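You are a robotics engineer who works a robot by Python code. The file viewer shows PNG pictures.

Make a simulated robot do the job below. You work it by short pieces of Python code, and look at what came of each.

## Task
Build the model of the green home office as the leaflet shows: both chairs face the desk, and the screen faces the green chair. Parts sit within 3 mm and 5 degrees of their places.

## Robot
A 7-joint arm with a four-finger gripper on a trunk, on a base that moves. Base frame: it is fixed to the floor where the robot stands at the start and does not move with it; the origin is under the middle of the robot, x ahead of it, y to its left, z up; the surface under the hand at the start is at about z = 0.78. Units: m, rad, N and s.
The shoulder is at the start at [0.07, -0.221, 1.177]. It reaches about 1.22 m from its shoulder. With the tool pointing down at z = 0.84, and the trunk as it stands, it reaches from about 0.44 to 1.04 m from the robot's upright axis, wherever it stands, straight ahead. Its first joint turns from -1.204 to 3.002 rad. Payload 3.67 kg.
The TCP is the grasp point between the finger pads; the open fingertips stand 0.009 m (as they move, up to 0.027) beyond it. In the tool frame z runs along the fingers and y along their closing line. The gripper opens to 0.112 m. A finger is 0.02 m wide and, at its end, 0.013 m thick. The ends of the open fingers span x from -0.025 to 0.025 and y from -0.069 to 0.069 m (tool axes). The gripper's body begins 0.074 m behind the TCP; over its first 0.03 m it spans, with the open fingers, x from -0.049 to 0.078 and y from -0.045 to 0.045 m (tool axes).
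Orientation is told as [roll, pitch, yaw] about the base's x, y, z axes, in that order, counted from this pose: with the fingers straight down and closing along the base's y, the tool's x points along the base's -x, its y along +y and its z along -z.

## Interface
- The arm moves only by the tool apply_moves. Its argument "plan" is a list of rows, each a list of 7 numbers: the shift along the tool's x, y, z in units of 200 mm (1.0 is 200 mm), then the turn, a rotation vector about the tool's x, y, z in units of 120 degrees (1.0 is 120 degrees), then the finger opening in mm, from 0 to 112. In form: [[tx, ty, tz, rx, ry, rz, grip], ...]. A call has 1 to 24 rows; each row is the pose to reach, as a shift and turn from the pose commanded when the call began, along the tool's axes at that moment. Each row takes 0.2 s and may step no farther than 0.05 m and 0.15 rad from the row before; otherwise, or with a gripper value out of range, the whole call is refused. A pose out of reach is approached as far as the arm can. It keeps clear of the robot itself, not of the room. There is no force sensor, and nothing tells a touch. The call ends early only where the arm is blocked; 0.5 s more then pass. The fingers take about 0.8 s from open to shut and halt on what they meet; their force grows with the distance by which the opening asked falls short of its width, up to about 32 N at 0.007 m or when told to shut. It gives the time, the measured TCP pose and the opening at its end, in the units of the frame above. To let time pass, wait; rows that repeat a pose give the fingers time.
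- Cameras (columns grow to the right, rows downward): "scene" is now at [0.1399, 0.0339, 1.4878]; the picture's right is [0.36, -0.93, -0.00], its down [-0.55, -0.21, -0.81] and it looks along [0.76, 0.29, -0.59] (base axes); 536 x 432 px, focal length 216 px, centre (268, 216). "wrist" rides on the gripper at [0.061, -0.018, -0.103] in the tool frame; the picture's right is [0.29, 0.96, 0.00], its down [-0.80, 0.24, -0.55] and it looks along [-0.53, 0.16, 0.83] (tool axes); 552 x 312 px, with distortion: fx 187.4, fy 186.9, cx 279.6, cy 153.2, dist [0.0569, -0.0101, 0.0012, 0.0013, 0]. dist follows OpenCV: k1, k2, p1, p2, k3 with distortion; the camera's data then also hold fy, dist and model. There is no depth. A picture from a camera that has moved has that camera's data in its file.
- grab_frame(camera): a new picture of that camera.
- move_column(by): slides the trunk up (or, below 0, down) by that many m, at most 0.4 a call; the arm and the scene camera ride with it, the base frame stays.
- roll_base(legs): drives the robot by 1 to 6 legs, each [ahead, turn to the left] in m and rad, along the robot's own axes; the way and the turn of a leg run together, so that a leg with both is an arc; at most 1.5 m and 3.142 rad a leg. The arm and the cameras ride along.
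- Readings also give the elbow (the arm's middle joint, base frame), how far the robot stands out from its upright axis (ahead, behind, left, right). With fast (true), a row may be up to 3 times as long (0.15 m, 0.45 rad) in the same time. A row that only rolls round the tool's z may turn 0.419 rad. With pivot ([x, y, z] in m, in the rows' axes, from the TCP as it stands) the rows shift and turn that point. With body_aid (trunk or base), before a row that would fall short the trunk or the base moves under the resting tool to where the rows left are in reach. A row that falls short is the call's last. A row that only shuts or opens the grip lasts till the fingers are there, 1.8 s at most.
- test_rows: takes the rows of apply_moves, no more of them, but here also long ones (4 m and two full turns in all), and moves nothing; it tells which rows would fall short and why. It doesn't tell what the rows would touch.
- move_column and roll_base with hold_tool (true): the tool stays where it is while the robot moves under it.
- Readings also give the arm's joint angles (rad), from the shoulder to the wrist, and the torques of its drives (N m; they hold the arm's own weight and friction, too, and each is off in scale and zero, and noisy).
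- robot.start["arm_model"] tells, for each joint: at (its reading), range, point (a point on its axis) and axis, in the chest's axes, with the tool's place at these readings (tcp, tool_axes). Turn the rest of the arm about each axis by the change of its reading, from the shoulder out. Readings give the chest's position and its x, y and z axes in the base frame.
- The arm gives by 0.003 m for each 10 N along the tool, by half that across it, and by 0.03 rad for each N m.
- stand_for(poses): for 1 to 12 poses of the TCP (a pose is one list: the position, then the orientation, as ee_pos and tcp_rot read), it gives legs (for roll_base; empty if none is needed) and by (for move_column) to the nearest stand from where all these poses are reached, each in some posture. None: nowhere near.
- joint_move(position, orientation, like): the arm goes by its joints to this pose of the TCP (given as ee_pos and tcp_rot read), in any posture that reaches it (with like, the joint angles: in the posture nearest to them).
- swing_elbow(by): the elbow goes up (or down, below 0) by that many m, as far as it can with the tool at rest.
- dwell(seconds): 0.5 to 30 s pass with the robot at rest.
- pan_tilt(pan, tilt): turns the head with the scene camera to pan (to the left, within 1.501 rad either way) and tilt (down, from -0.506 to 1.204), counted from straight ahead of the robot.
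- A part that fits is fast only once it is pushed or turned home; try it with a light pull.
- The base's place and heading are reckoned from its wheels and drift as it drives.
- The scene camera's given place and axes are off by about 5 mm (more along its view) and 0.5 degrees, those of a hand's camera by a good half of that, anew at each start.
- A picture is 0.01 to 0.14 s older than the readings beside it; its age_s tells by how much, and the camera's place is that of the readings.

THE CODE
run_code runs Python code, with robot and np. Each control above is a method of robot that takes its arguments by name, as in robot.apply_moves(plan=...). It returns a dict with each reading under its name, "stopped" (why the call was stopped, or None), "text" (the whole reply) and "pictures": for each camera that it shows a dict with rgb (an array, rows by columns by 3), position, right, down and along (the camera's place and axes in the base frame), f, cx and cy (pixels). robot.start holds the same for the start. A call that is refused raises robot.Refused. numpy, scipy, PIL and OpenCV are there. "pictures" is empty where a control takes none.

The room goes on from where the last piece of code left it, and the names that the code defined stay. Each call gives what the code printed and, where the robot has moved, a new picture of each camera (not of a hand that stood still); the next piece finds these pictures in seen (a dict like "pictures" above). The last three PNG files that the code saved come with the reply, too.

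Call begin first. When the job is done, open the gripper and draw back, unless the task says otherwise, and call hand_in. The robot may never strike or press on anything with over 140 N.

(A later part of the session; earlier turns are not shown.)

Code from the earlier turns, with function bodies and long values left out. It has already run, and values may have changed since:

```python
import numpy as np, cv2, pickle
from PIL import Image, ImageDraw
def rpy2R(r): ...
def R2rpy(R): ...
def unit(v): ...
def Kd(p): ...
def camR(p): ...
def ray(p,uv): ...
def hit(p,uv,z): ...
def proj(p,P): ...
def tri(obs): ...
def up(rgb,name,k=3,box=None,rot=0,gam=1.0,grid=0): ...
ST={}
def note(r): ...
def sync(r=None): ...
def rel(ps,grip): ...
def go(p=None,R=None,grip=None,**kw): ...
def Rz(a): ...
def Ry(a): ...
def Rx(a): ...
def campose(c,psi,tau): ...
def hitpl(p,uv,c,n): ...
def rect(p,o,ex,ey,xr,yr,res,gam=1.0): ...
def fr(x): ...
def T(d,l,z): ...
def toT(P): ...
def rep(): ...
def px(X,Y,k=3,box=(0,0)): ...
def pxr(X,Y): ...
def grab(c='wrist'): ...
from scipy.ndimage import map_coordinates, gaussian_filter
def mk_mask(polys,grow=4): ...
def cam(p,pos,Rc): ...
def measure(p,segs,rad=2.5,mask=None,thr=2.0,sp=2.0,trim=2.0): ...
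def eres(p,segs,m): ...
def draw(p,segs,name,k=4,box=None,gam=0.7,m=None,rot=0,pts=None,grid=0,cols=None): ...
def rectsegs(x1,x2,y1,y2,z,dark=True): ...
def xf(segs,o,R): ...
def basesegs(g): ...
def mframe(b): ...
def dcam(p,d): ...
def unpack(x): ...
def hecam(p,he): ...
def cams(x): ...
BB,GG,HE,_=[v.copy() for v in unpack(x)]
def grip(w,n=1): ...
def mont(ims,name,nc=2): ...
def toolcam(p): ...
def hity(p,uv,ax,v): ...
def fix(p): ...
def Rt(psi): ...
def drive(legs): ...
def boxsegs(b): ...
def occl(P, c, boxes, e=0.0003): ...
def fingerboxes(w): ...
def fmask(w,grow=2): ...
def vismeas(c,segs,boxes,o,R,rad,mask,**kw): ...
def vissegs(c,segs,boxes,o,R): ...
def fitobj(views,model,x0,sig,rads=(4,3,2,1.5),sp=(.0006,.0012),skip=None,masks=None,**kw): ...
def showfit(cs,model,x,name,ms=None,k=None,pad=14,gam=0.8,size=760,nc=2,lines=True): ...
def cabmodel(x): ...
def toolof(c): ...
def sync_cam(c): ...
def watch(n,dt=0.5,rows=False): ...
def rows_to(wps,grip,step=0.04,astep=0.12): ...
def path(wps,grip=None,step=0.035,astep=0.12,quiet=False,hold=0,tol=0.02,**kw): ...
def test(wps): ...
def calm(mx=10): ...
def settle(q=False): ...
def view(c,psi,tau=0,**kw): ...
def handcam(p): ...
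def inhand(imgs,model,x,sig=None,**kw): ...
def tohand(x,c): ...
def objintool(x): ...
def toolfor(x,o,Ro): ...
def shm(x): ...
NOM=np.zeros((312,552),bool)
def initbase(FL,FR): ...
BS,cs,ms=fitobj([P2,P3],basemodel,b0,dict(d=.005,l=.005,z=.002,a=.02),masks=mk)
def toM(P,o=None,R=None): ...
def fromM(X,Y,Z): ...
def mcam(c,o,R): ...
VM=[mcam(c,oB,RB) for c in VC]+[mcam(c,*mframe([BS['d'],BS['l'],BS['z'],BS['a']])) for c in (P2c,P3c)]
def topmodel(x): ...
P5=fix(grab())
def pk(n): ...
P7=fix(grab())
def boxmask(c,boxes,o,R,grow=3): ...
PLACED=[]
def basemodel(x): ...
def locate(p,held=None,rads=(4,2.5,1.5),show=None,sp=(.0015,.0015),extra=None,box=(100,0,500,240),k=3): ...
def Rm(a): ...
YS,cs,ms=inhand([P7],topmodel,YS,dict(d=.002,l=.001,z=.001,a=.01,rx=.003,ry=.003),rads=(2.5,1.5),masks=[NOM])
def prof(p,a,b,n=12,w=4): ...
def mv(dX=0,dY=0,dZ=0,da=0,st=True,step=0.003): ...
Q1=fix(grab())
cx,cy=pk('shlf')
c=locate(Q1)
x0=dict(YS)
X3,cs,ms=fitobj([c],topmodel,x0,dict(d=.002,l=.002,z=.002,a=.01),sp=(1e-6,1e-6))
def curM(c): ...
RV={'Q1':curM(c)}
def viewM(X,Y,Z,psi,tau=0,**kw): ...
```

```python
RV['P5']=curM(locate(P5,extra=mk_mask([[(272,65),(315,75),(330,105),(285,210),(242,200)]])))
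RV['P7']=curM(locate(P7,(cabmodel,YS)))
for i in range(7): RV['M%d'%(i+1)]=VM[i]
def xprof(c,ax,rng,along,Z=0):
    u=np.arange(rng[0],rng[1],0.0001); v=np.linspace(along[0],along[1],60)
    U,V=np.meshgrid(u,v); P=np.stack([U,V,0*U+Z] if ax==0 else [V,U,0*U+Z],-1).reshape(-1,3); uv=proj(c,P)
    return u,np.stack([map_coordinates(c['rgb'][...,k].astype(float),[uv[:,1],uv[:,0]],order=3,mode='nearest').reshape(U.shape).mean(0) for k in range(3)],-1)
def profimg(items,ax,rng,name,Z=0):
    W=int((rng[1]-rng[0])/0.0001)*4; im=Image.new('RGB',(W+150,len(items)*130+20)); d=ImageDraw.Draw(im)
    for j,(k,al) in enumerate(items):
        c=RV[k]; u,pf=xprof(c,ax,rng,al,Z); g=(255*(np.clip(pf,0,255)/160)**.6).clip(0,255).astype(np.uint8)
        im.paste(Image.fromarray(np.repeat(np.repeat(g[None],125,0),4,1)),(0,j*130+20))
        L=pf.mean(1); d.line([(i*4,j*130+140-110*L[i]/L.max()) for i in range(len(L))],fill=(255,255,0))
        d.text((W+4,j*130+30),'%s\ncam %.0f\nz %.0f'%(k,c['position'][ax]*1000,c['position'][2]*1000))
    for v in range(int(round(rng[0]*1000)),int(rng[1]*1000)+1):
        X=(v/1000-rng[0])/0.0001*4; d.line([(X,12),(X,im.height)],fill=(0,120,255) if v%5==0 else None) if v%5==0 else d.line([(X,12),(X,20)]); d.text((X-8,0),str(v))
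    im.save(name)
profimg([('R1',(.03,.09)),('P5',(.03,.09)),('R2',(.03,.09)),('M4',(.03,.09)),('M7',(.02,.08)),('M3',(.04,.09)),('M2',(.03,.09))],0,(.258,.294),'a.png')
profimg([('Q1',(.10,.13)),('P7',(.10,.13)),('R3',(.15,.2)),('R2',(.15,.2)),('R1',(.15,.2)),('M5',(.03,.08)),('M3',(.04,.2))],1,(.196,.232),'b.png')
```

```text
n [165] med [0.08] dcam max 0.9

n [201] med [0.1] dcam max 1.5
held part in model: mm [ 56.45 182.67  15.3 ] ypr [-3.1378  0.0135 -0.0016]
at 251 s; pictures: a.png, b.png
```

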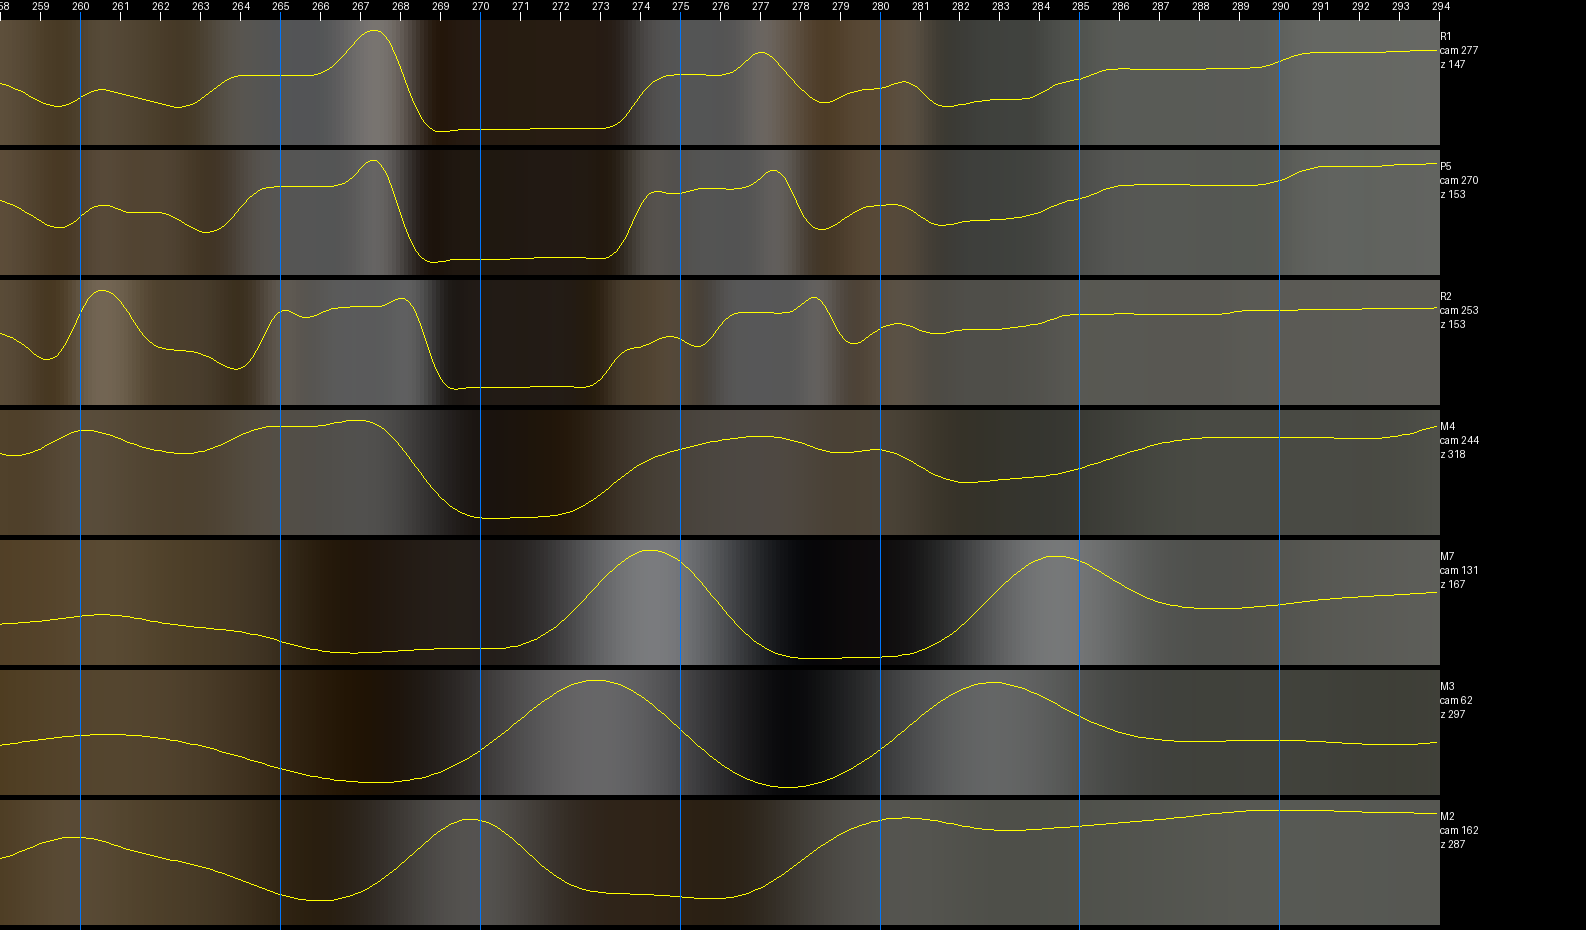

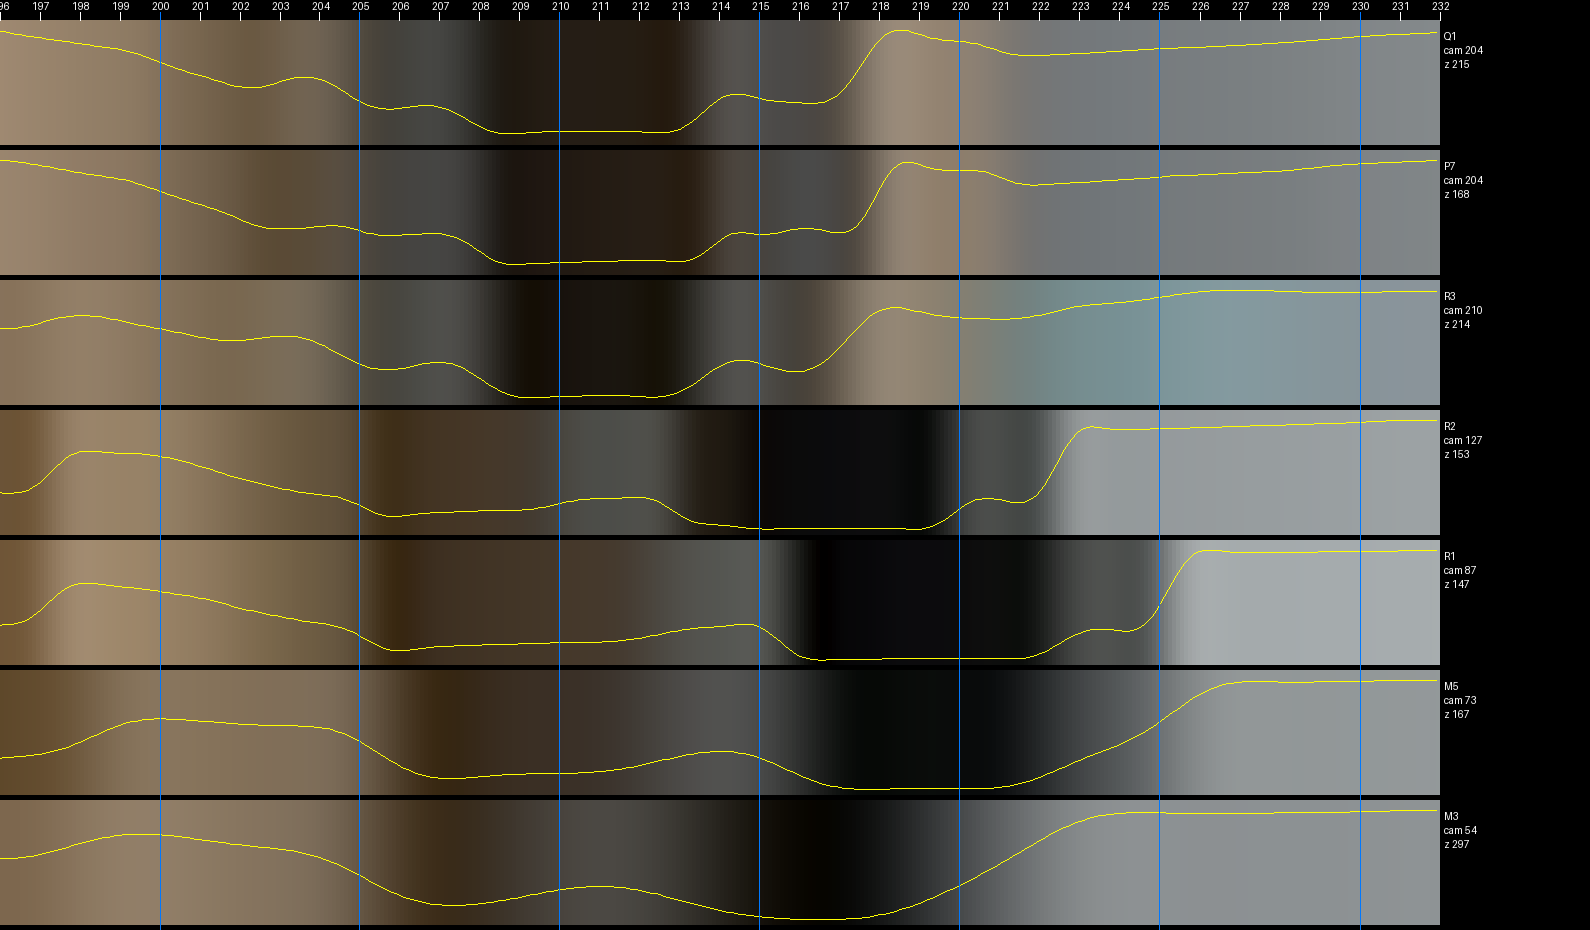

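```python
GG[5]=0.260; GG[20]=0.281; GG[21]=0.221
A=lambda *v: np.array(v,float)
EXTRA=[(A(.268,.015,.009),A(.268,.2,.009),A(.271,.1075,.009)),(A(.2738,.015,.009),A(.2738,.2,.009),A(.271,.1075,.009)),
       (A(.015,.2079,.009),A(.26,.2079,.009),A(.1375,.211,.009)),(A(.015,.2136,.009),A(.26,.2136,.009),A(.1375,.211,.009))]
PLACED+=[[.2648,.268,.008,.204,0,.009],[.2738,.277,.008,.204,0,.009],[.008,.264,.2048,.2079,0,.009],[.008,.264,.2136,.2168,0,.009],[.264,.278,.204,.218,0,.146]]
print('groove ends',hit(RV['R1'],px(1143,210),0),hit(RV['R2'],px(1358,143),0),hit(RV['Q1'],A(250.5,124),0))
grip(112)
path([(fromM(0.15,0.12,0.2),Rt(np.pi/2)),(T(0.74,0.42,1.2),Rt(1.0))]); calm()
drive([[-1.2,0]]); calm(); sync()
G1=view(T(0.52,-0.78,1.02),0.5,0)
up(G1,'a.png',3,gam=.8,grid=20)
```

```text
groove ends [0.2707 0.0106 0.    ] [0.2714 0.0095 0.    ] [0.0129 0.211  0.    ]
grip 112 -> 0.1121 None
t 257.0 T [0.7376 0.4219 1.1982] err [-2.4  1.9 -1.8] rpy [0.002, -0.001, 1.386] rerr [ 0.001  0.002 -0.002] w 0.1121 elbT [0.5  0.35 1.84] q [ 2.76  0.18 -0.94  2.35  0.46 -0.47 -0.78]
stopped None robotT [ 0.1744 -1.1305  0.    ] 1.593
t 265.5 T [ 0.7452 -0.769   1.199 ] err [0. 0. 0.] rpy [0.0, 0.001, 1.402] rerr [0. 0. 0.] w 0.1121 elbT [ 0.51 -0.84  1.83] q [ 2.76  0.18 -0.94  2.35  0.46 -0.47 -0.78]
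t 272.3 T [ 0.576  -0.7485  0.9167] err [ 0.   1.4 -0.3] rpy [0.0, 0.002, 0.598] rerr [-0.001  0.002  0.003] w 0.1121 elbT [ 0.79 -0.78  1.56] q [ 2.32  0.89 -0.2   2.41  0.85  0.52 -0.24]
at 272 s; pictures: scene, wrist, a.png
```

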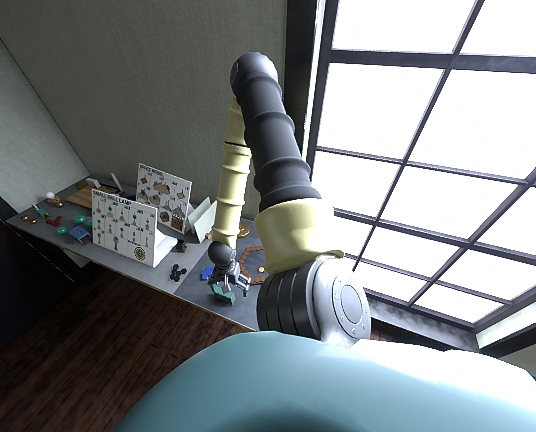

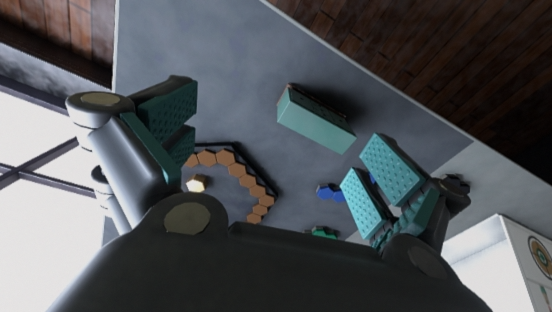

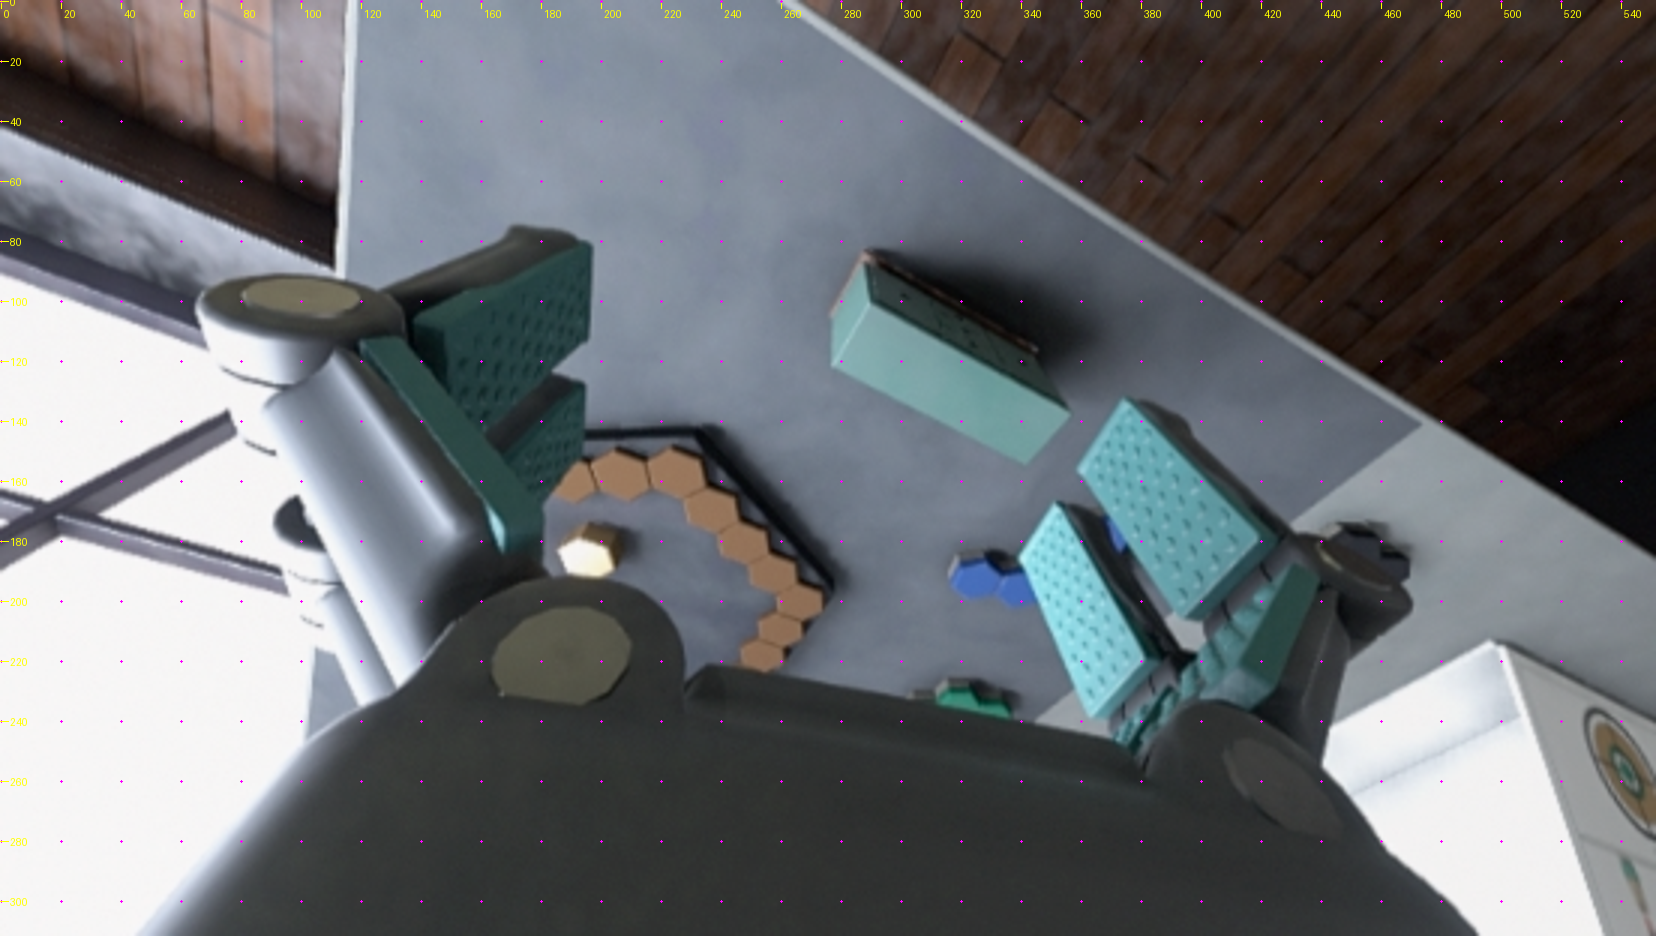

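```python
print('table edge',toT(hit(G1,[px(790,0),px(1656,552)],0.779)))
tp=toT(hit(G1,[px(870,301),px(1071,412),px(1026,465),px(831,366)],0.84)); print(tp)
ctr=tp.mean(0); a=np.arctan2(*(tp[1]+tp[2]-tp[0]-tp[3])[1::-1]); print(ctr,a)
G2=view(T(ctr[0]+0.05,ctr[1]-0.10,0.98),2.0,0)
go(T(ctr[0],ctr[1],0.90),Rt(a),grip=60); settle(); G3=fix(grab())
mont([draw(g,[],None,5,(220,30,390,190),gam=.8,grid=10) for g in (G2,G3)],'a.png')
```

```text
table edge [[ 0.5093 -0.8041  0.779 ]
 [ 0.5029 -0.2928  0.779 ]]
[[ 0.566  -0.7436  0.84  ]
 [ 0.5666 -0.6595  0.84  ]
 [ 0.5925 -0.6588  0.84  ]
 [ 0.5919 -0.744   0.84  ]]
[ 0.5793 -0.7015  0.84  ] 1.5639605855628376
t 278.9 T [ 0.6052 -0.7429  0.8744] err [ 2.1  0.6 -2.6] rpy [-0.004, -0.006, 2.092] rerr [ 0.007 -0.    -0.003] w 0.1121 elbT [ 0.69 -0.67  1.57] q [ 2.13  0.62 -0.28  2.33  0.18  0.32 -0.96]
t 280.4 T [ 0.5797 -0.7022  0.9   ] err [ 0.4 -0.8  0. ] rpy [-0.001, -0.001, 1.956] rerr [ 0.001 -0.001  0.004] w 0.0601 elbT [ 0.65 -0.66  1.6 ] q [ 2.17  0.52 -0.24  2.32  0.32  0.25 -0.85]
t 284.5 T [ 0.5803 -0.7021  0.9005] err [ 1.  -0.7  0.5] rpy [-0.001, -0.003, 1.956] rerr [0.003 0.    0.004] w 0.0601 elbT [ 0.65 -0.66  1.6 ] q [ 2.17  0.52 -0.24  2.32  0.32  0.24 -0.85]
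at 285 s; pictures: scene, wrist, a.png
```

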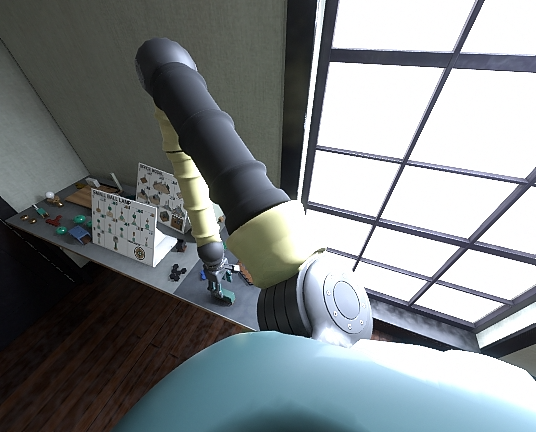

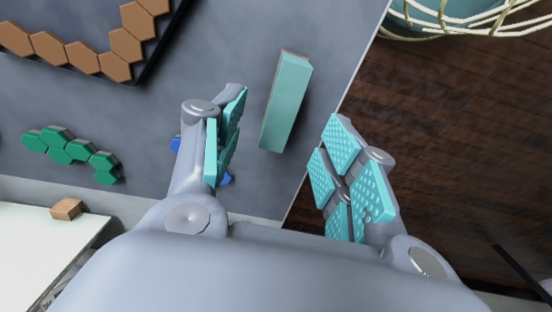

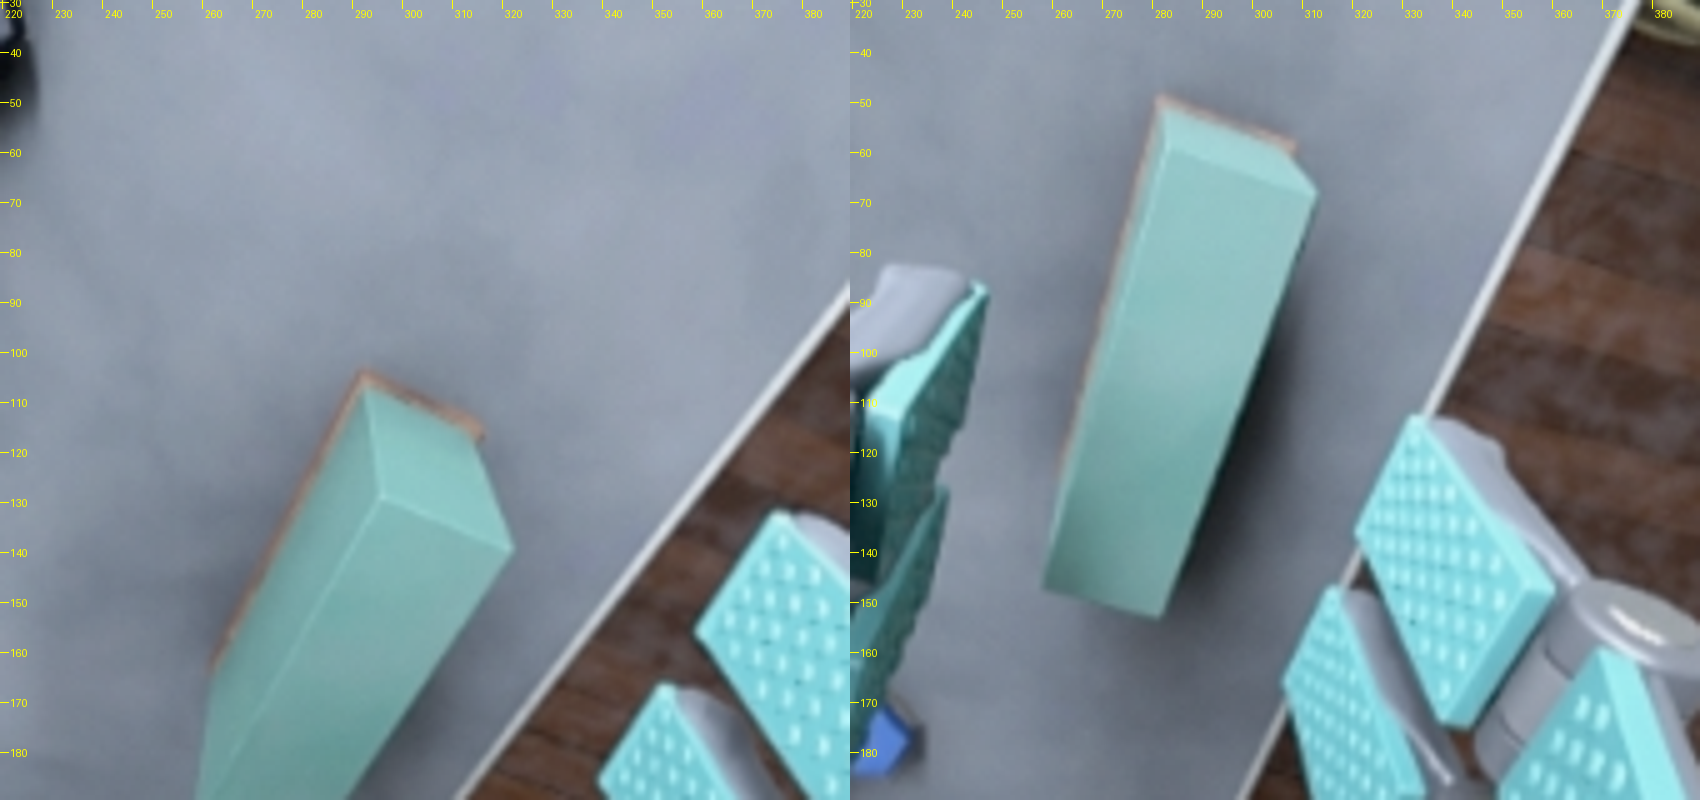

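```python
x0=dict(d=ctr[0]-.001,l=ctr[1],z=.779,a=a,rx=0,ry=0,Lp=.0872,Wp=.029,hp=.006,L=.085,y1=-.0138,y2=.012,H=.061)
SB,cs,ms=fitobj([G1,G2,G3],topmodel,x0,dict(d=.003,l=.003,a=.02,L=.002,y2=.001,H=.004),rads=(4,2.5,1.5))
showfit(cs,cabmodel,SB,'a.png',pad=10)
sync_cam(cs[2])
o,R,S,Bx=cabmodel(SB)
go(o+R@[-0.006,-0.001,0.052],Rt(SB['a']),step=0.02); settle()
G4=fix(grab())
X2,cs,ms=fitobj([G4],topmodel,SB,dict(d=.002,l=.002,z=.002,a=.01),rads=(3,2,1.5))
y=tohand(X2,cs[0]); print({k:round(y[k]*1000,1) for k in('d','l','z','a','rx','ry')})
showfit(cs,cabmodel,X2,'b.png',pad=10,size=1000)
```

```text
d=579.0(0.4) l=-700.6(0.6) a=1567.0(1.8) L=84.8(0.6) y2=12.1(0.2) H=59.6(1.1)
n [96, 97, 96] med [0.05, 0.07, 0.11] dcam max 1.1
resync mm [ 2.2  0.9 -0.5] [ 0.0036 -0.0003  0.0031]
t 286.0 T [ 0.5798 -0.7078  0.8307] err [-0.1 -1.1 -0.3] rpy [-0.001, -0.001, 1.956] rerr [ 0.001 -0.001  0.001] w 0.0601 elbT [ 0.68 -0.64  1.52] q [ 2.    0.59 -0.15  2.24  0.3   0.32 -0.86]
t 290.1 T [ 0.5787 -0.7083  0.8318] err [-1.2 -1.7  0.8] rpy [-0.001, -0.003, 1.956] rerr [0.003 0.    0.001] w 0.0601 elbT [ 0.68 -0.64  1.52] q [ 2.    0.59 -0.15  2.24  0.3   0.32 -0.86]
d=578.1(0.6) l=-701.7(0.6) z=778.8(0.6) a=1562.4(2.1)
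n [139] med [0.11] dcam max 0.3
{'d': np.float64(6.6), 'l': np.float64(1.1), 'z': np.float64(-52.7), 'a': np.float64(-4.7), 'rx': np.float64(0.8), 'ry': np.float64(3.0)}
at 290 s; pictures: scene, wrist, a.png, b.png
```

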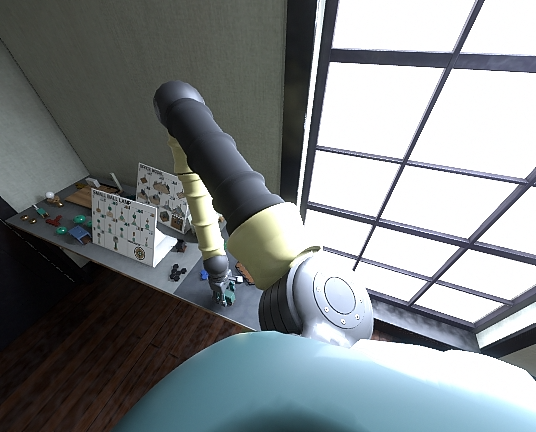

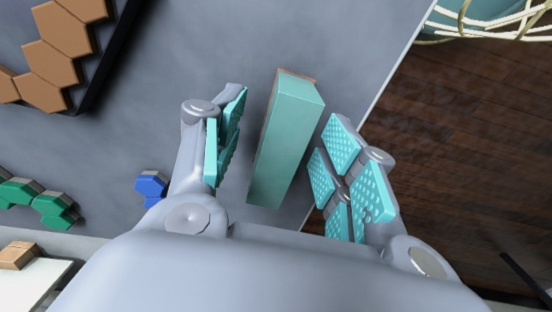

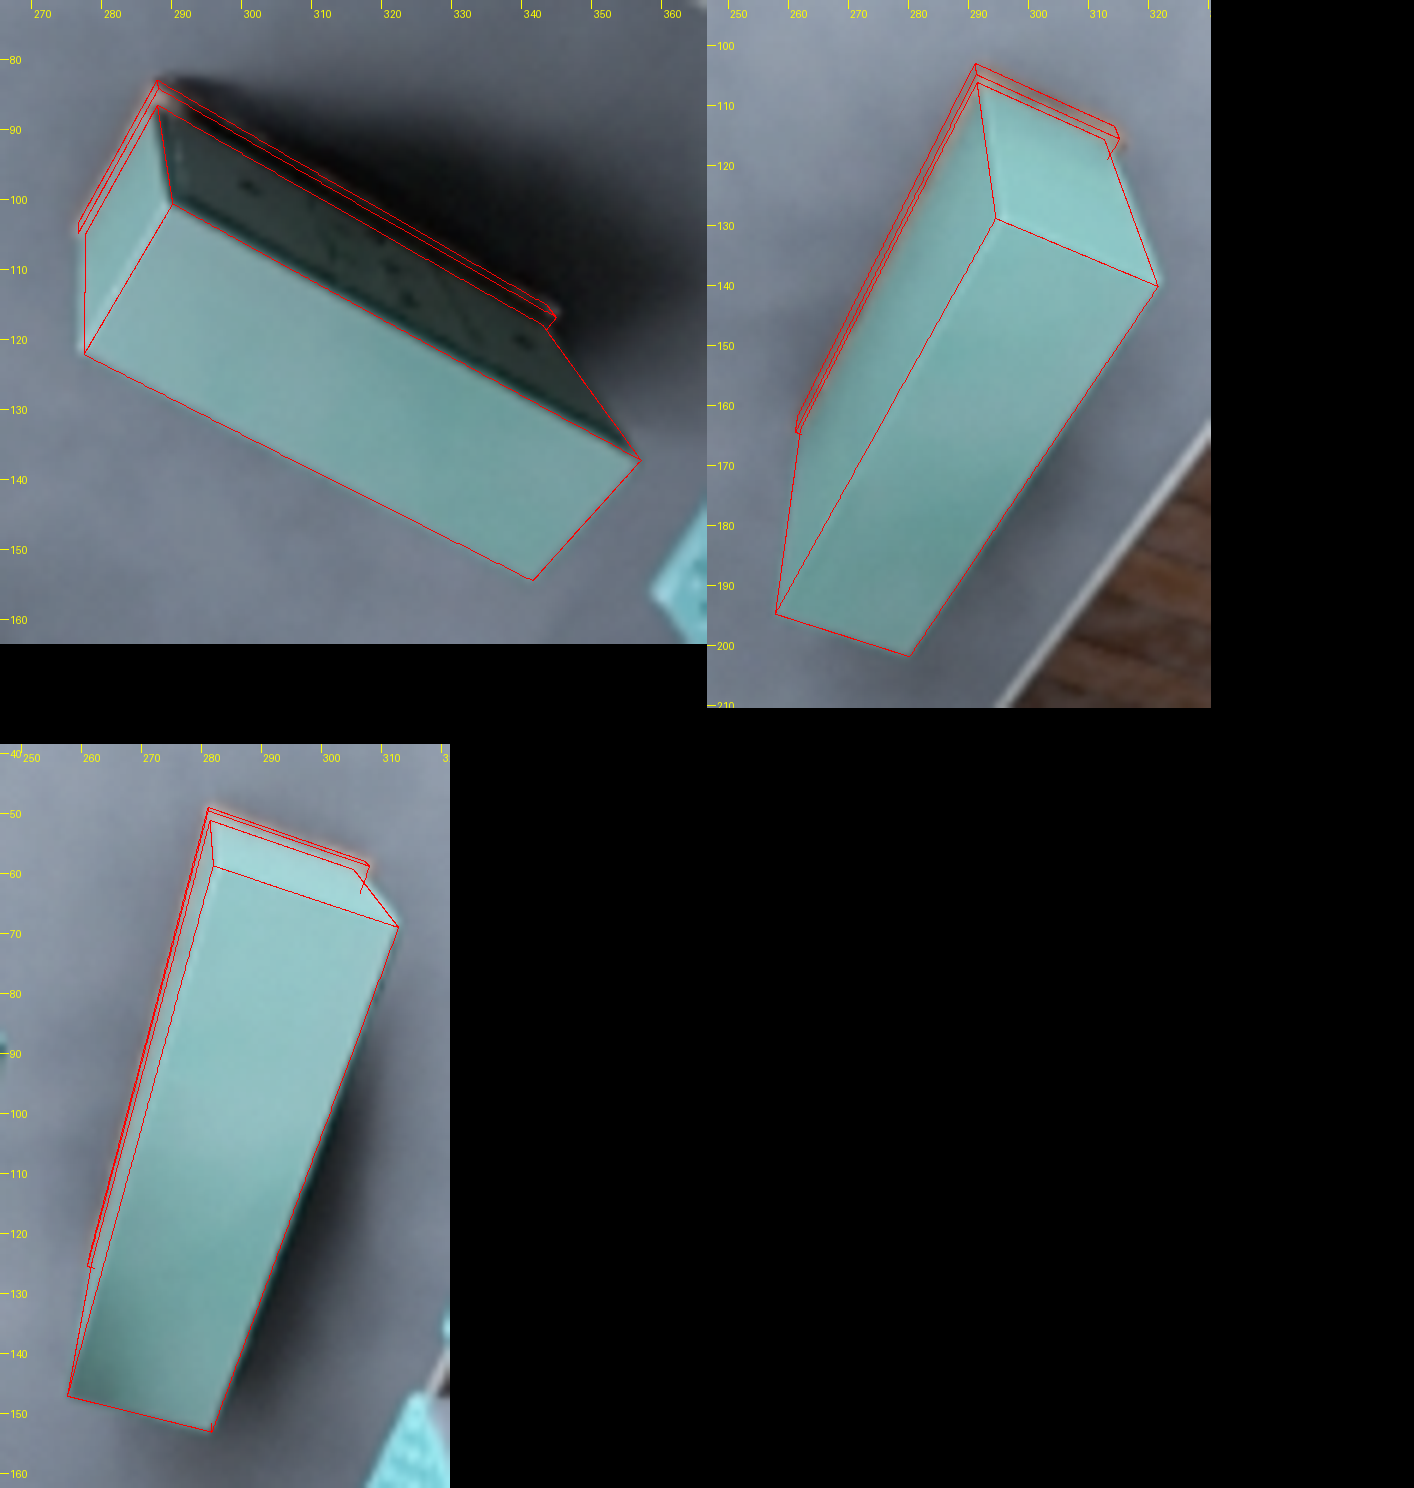

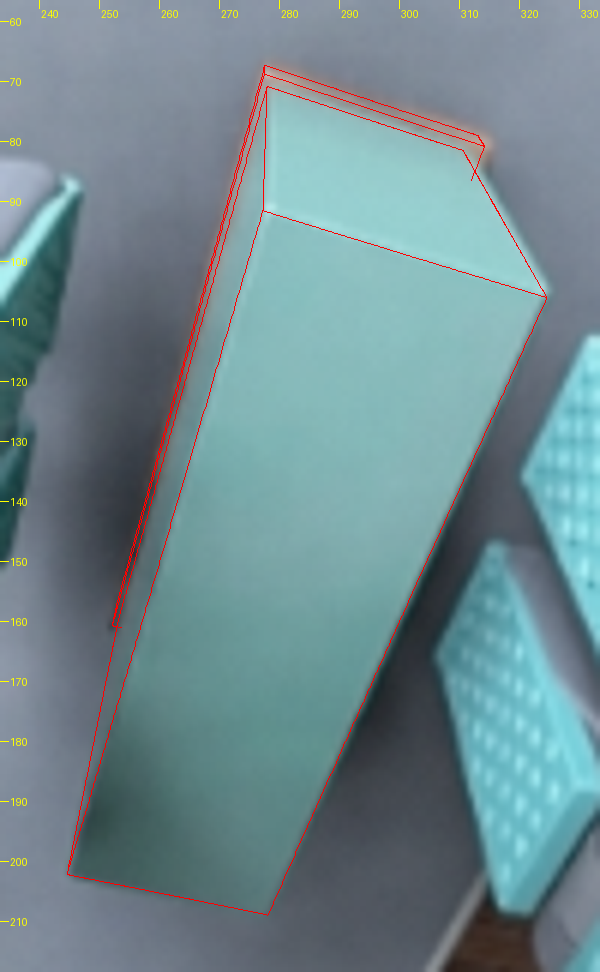

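```python
for w in (40,30,25,0): grip(w)
G5=fix(grab())
go(ST['cp']+[0,0,0.03],step=0.01); calm(); G6=fix(grab())
YB,cs,ms=inhand([G6],topmodel,dict(y,rx=0,ry=0.003),dict(d=.002,l=.001,z=.001,a=.01,rx=.002,ry=.002),rads=(2.5,1.5),masks=[NOM])
o,R,S,B=cabmodel(YB)
mont([draw(cs[0],vissegs(cs[0],S,B,o,R),None,12,(265,56,332,112),gam=.9,grid=5),draw(G6,[],None,12,(265,56,332,112),gam=.9,grid=5)],'a.png')
```

```text
grip 40 -> 0.0399 None
grip 30 -> 0.0303 None
grip 25 -> 0.0261 None
grip 0 -> 0.0261 None
t 294.6 T [ 0.5794 -0.707   0.8621] err [-0.5 -0.3  1.1] rpy [0.001, -0.003, 1.955] rerr [0.002 0.002 0.   ] w 0.0261 elbT [ 0.67 -0.65  1.55] q [ 2.08  0.57 -0.19  2.28  0.31  0.3  -0.86]
d=6.2(0.2) l=1.3(0.1) z=-51.7(0.2) a=3.9(1.9) rx=0.0(2.0) ry=2.8(1.9)
n [151] med [0.17] dcam max 0.0
at 296 s; pictures: scene, wrist, a.png
```

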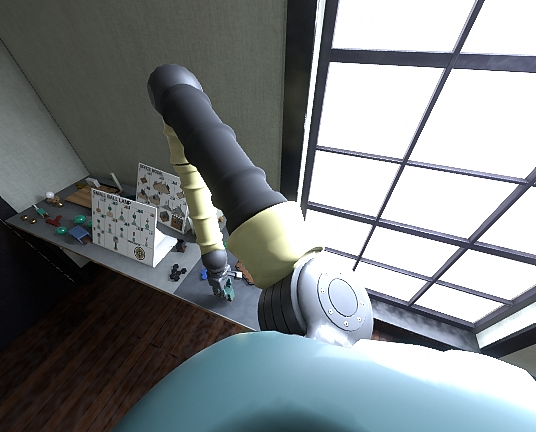

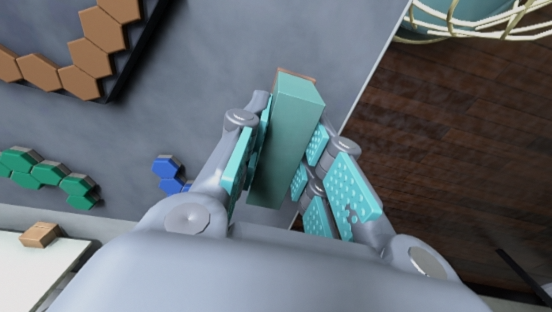

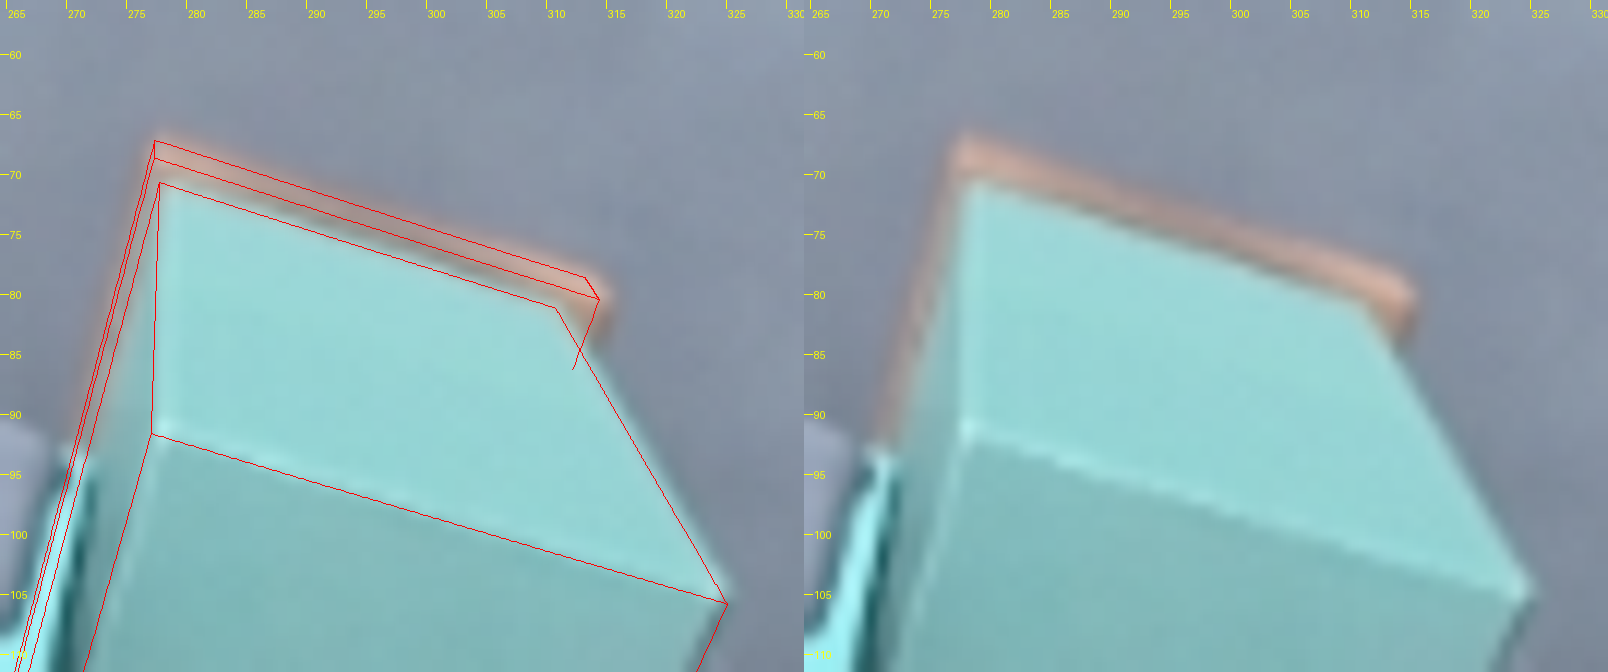

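```python
YB.update(d=.0060,l=.00145,z=-.052,Lp=.0884,Wp=.030,y1=-.0140,y2=.0119,a=0.002)
path([(ST['cp']+[0,0,0.05],None),(T(0.76,-0.76,1.0),Rt(0.9)),(T(0.78,-0.78,1.16),Rt(0.3))]); calm()
assert ST['w']>0.024
drive([[1.2,0]]); calm(); sync()
G7=fix(grab()); o,R,S,_=basemodel(BS); draw(G7,xf(S,o,R),'a.png',3,grid=20)
```

```text
t 301.5 T [ 0.7823 -0.782   1.1594] err [ 2.3 -2.  -0.6] rpy [0.0, 0.002, 0.687] rerr [-0.001  0.002 -0.001] w 0.0261 elbT [ 0.54 -0.79  1.8 ] q [ 2.64  0.24 -1.    2.31  0.72 -0.46 -0.35]
stopped None robotT [0.1369 0.0832 0.    ] 1.608
t 309.7 T [0.7386 0.4411 1.159 ] err [0. 0. 0.] rpy [0.001, 0.005, 0.703] rerr [0. 0. 0.] w 0.0261 elbT [0.5  0.43 1.8 ] q [ 2.64  0.24 -1.    2.31  0.72 -0.46 -0.36]
at 311 s; pictures: scene, wrist, a.png
```

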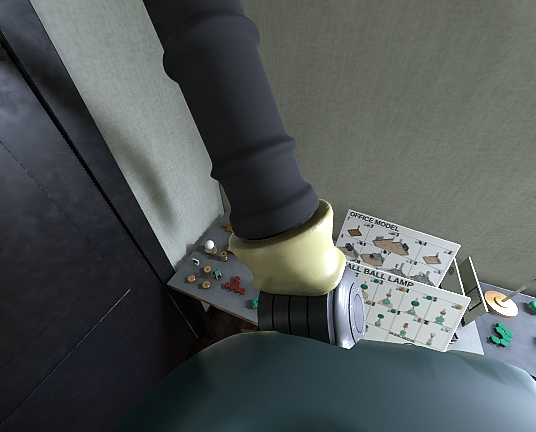

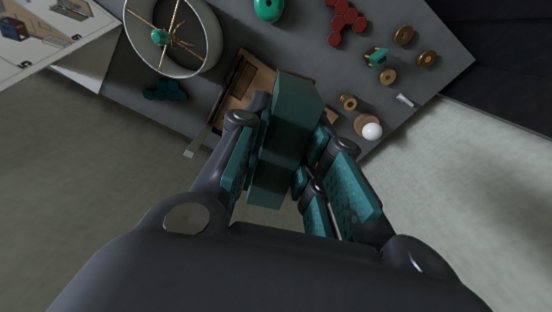

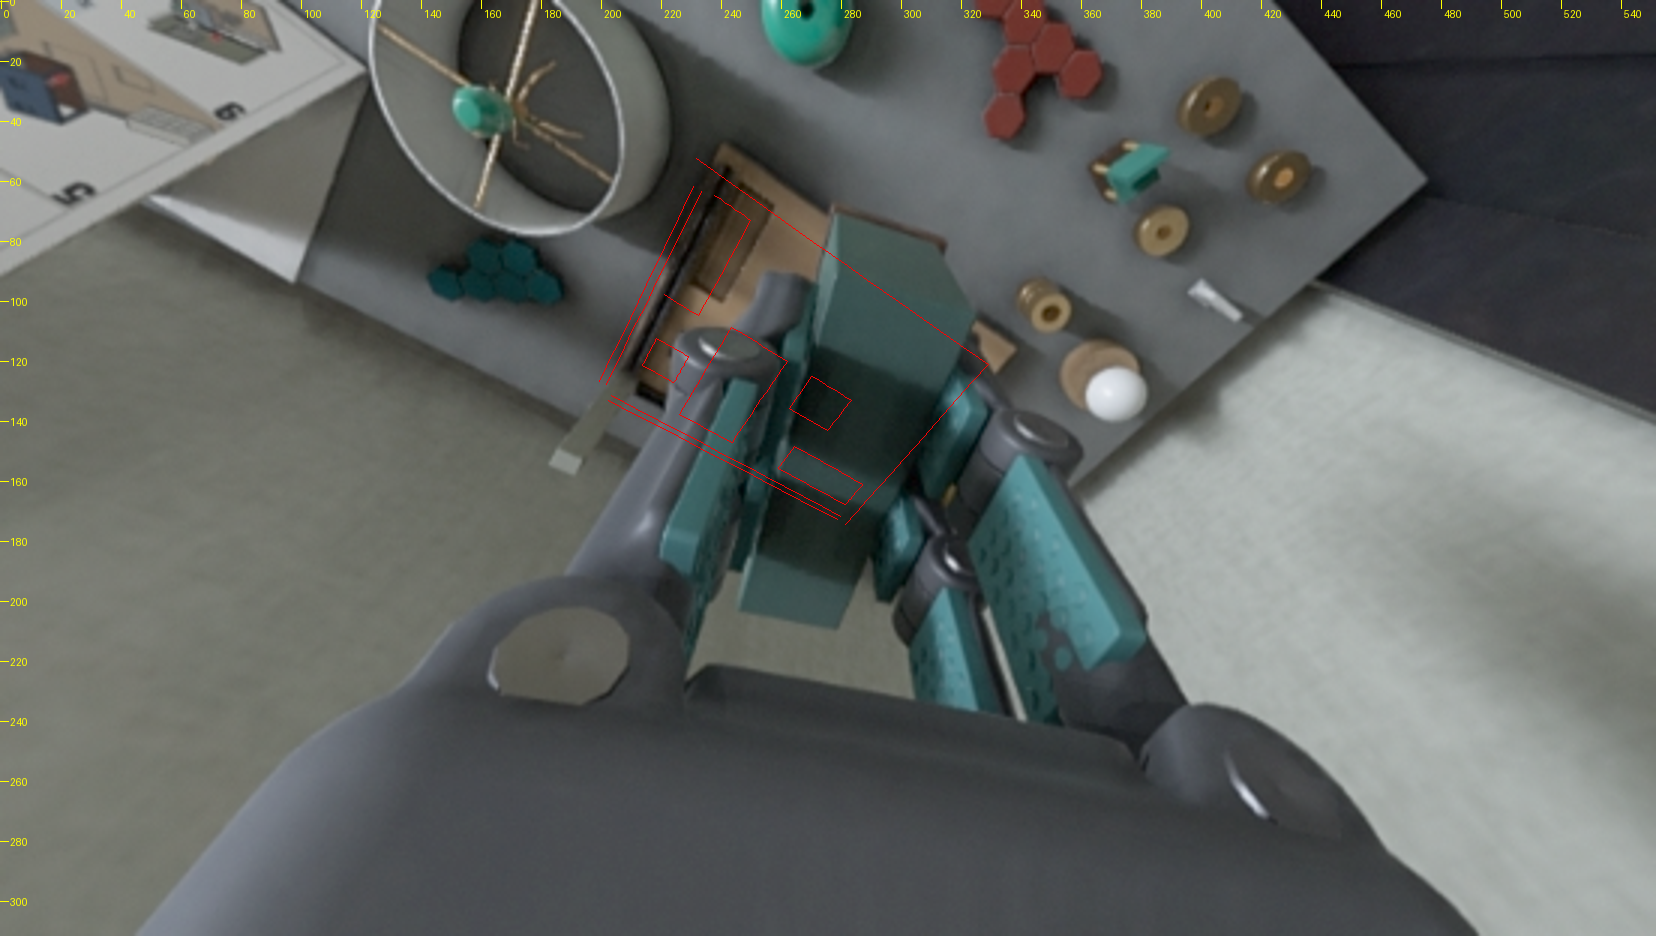

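```python
BS=initbase(hit(G7,px(1016,351),BB[2]),hit(G7,px(724,143),BB[2])); print(BS)
def heldmask(p,held):
    o,R,S,B=held[0](held[1]); return fmask(p['w'])|boxmask(handcam(p),B,o,R)
def refitbase(ps,held=None,rads=(6,4,2.5,1.5),sig=None):
    global BS
    BS,cs,ms=fitobj(ps,basemodel,BS,sig or dict(d=.005,l=.005,z=.001,a=.02),masks=[heldmask(p,held) if held else fmask(p['w']) for p in ps],rads=rads)
    return cs,ms
go(fromM(0.19,0.04,0.13),Rt(BS['a'])); calm(); assert ST['w']>0.024
G8=fix(grab())
go(fromM(0.10,0.05,0.10),Rt(BS['a']+0.0)); calm(); G9=fix(grab())
cs,ms=refitbase([G8,G9],(cabmodel,YB))
o,R,S,B=basemodel(BS); mont([draw(c,vissegs(c,S,B,o,R),None,3,(30,0,552,220),m=m) for c,m in zip(cs,ms)],'a.png',1)
```

```text
width 0.28040313670370365
{'d': np.float64(0.7552156001166238), 'l': np.float64(0.6379872299972077), 'z': np.float64(0.8042425765740848), 'a': np.float64(0.018035793298407654)}
t 313.9 T [0.798  0.4494 0.9347] err [-0.6  0.6  0.5] rpy [-0.002, -0.008, 0.406] rerr [ 0.001 -0.008 -0.   ] w 0.0261 elbT [0.71 0.44 1.63] q [ 2.41  0.74 -0.75  2.08  0.87 -0.11 -0.27]
t 317.3 T [0.8083 0.539  0.9054] err [1.3 0.1 1.2] rpy [0.003, -0.004, 0.405] rerr [ 0.004 -0.002 -0.001] w 0.0261 elbT [0.66 0.53 1.59] q [ 2.18  0.62 -0.62  1.91  0.96 -0.26 -0.18]
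d=754.4(0.5) l=637.3(0.5) z=804.4(0.4) a=27.4(0.9)
n [218, 426] med [0.1, 0.15] dcam max 1.0
at 319 s; pictures: scene, wrist, a.png
```

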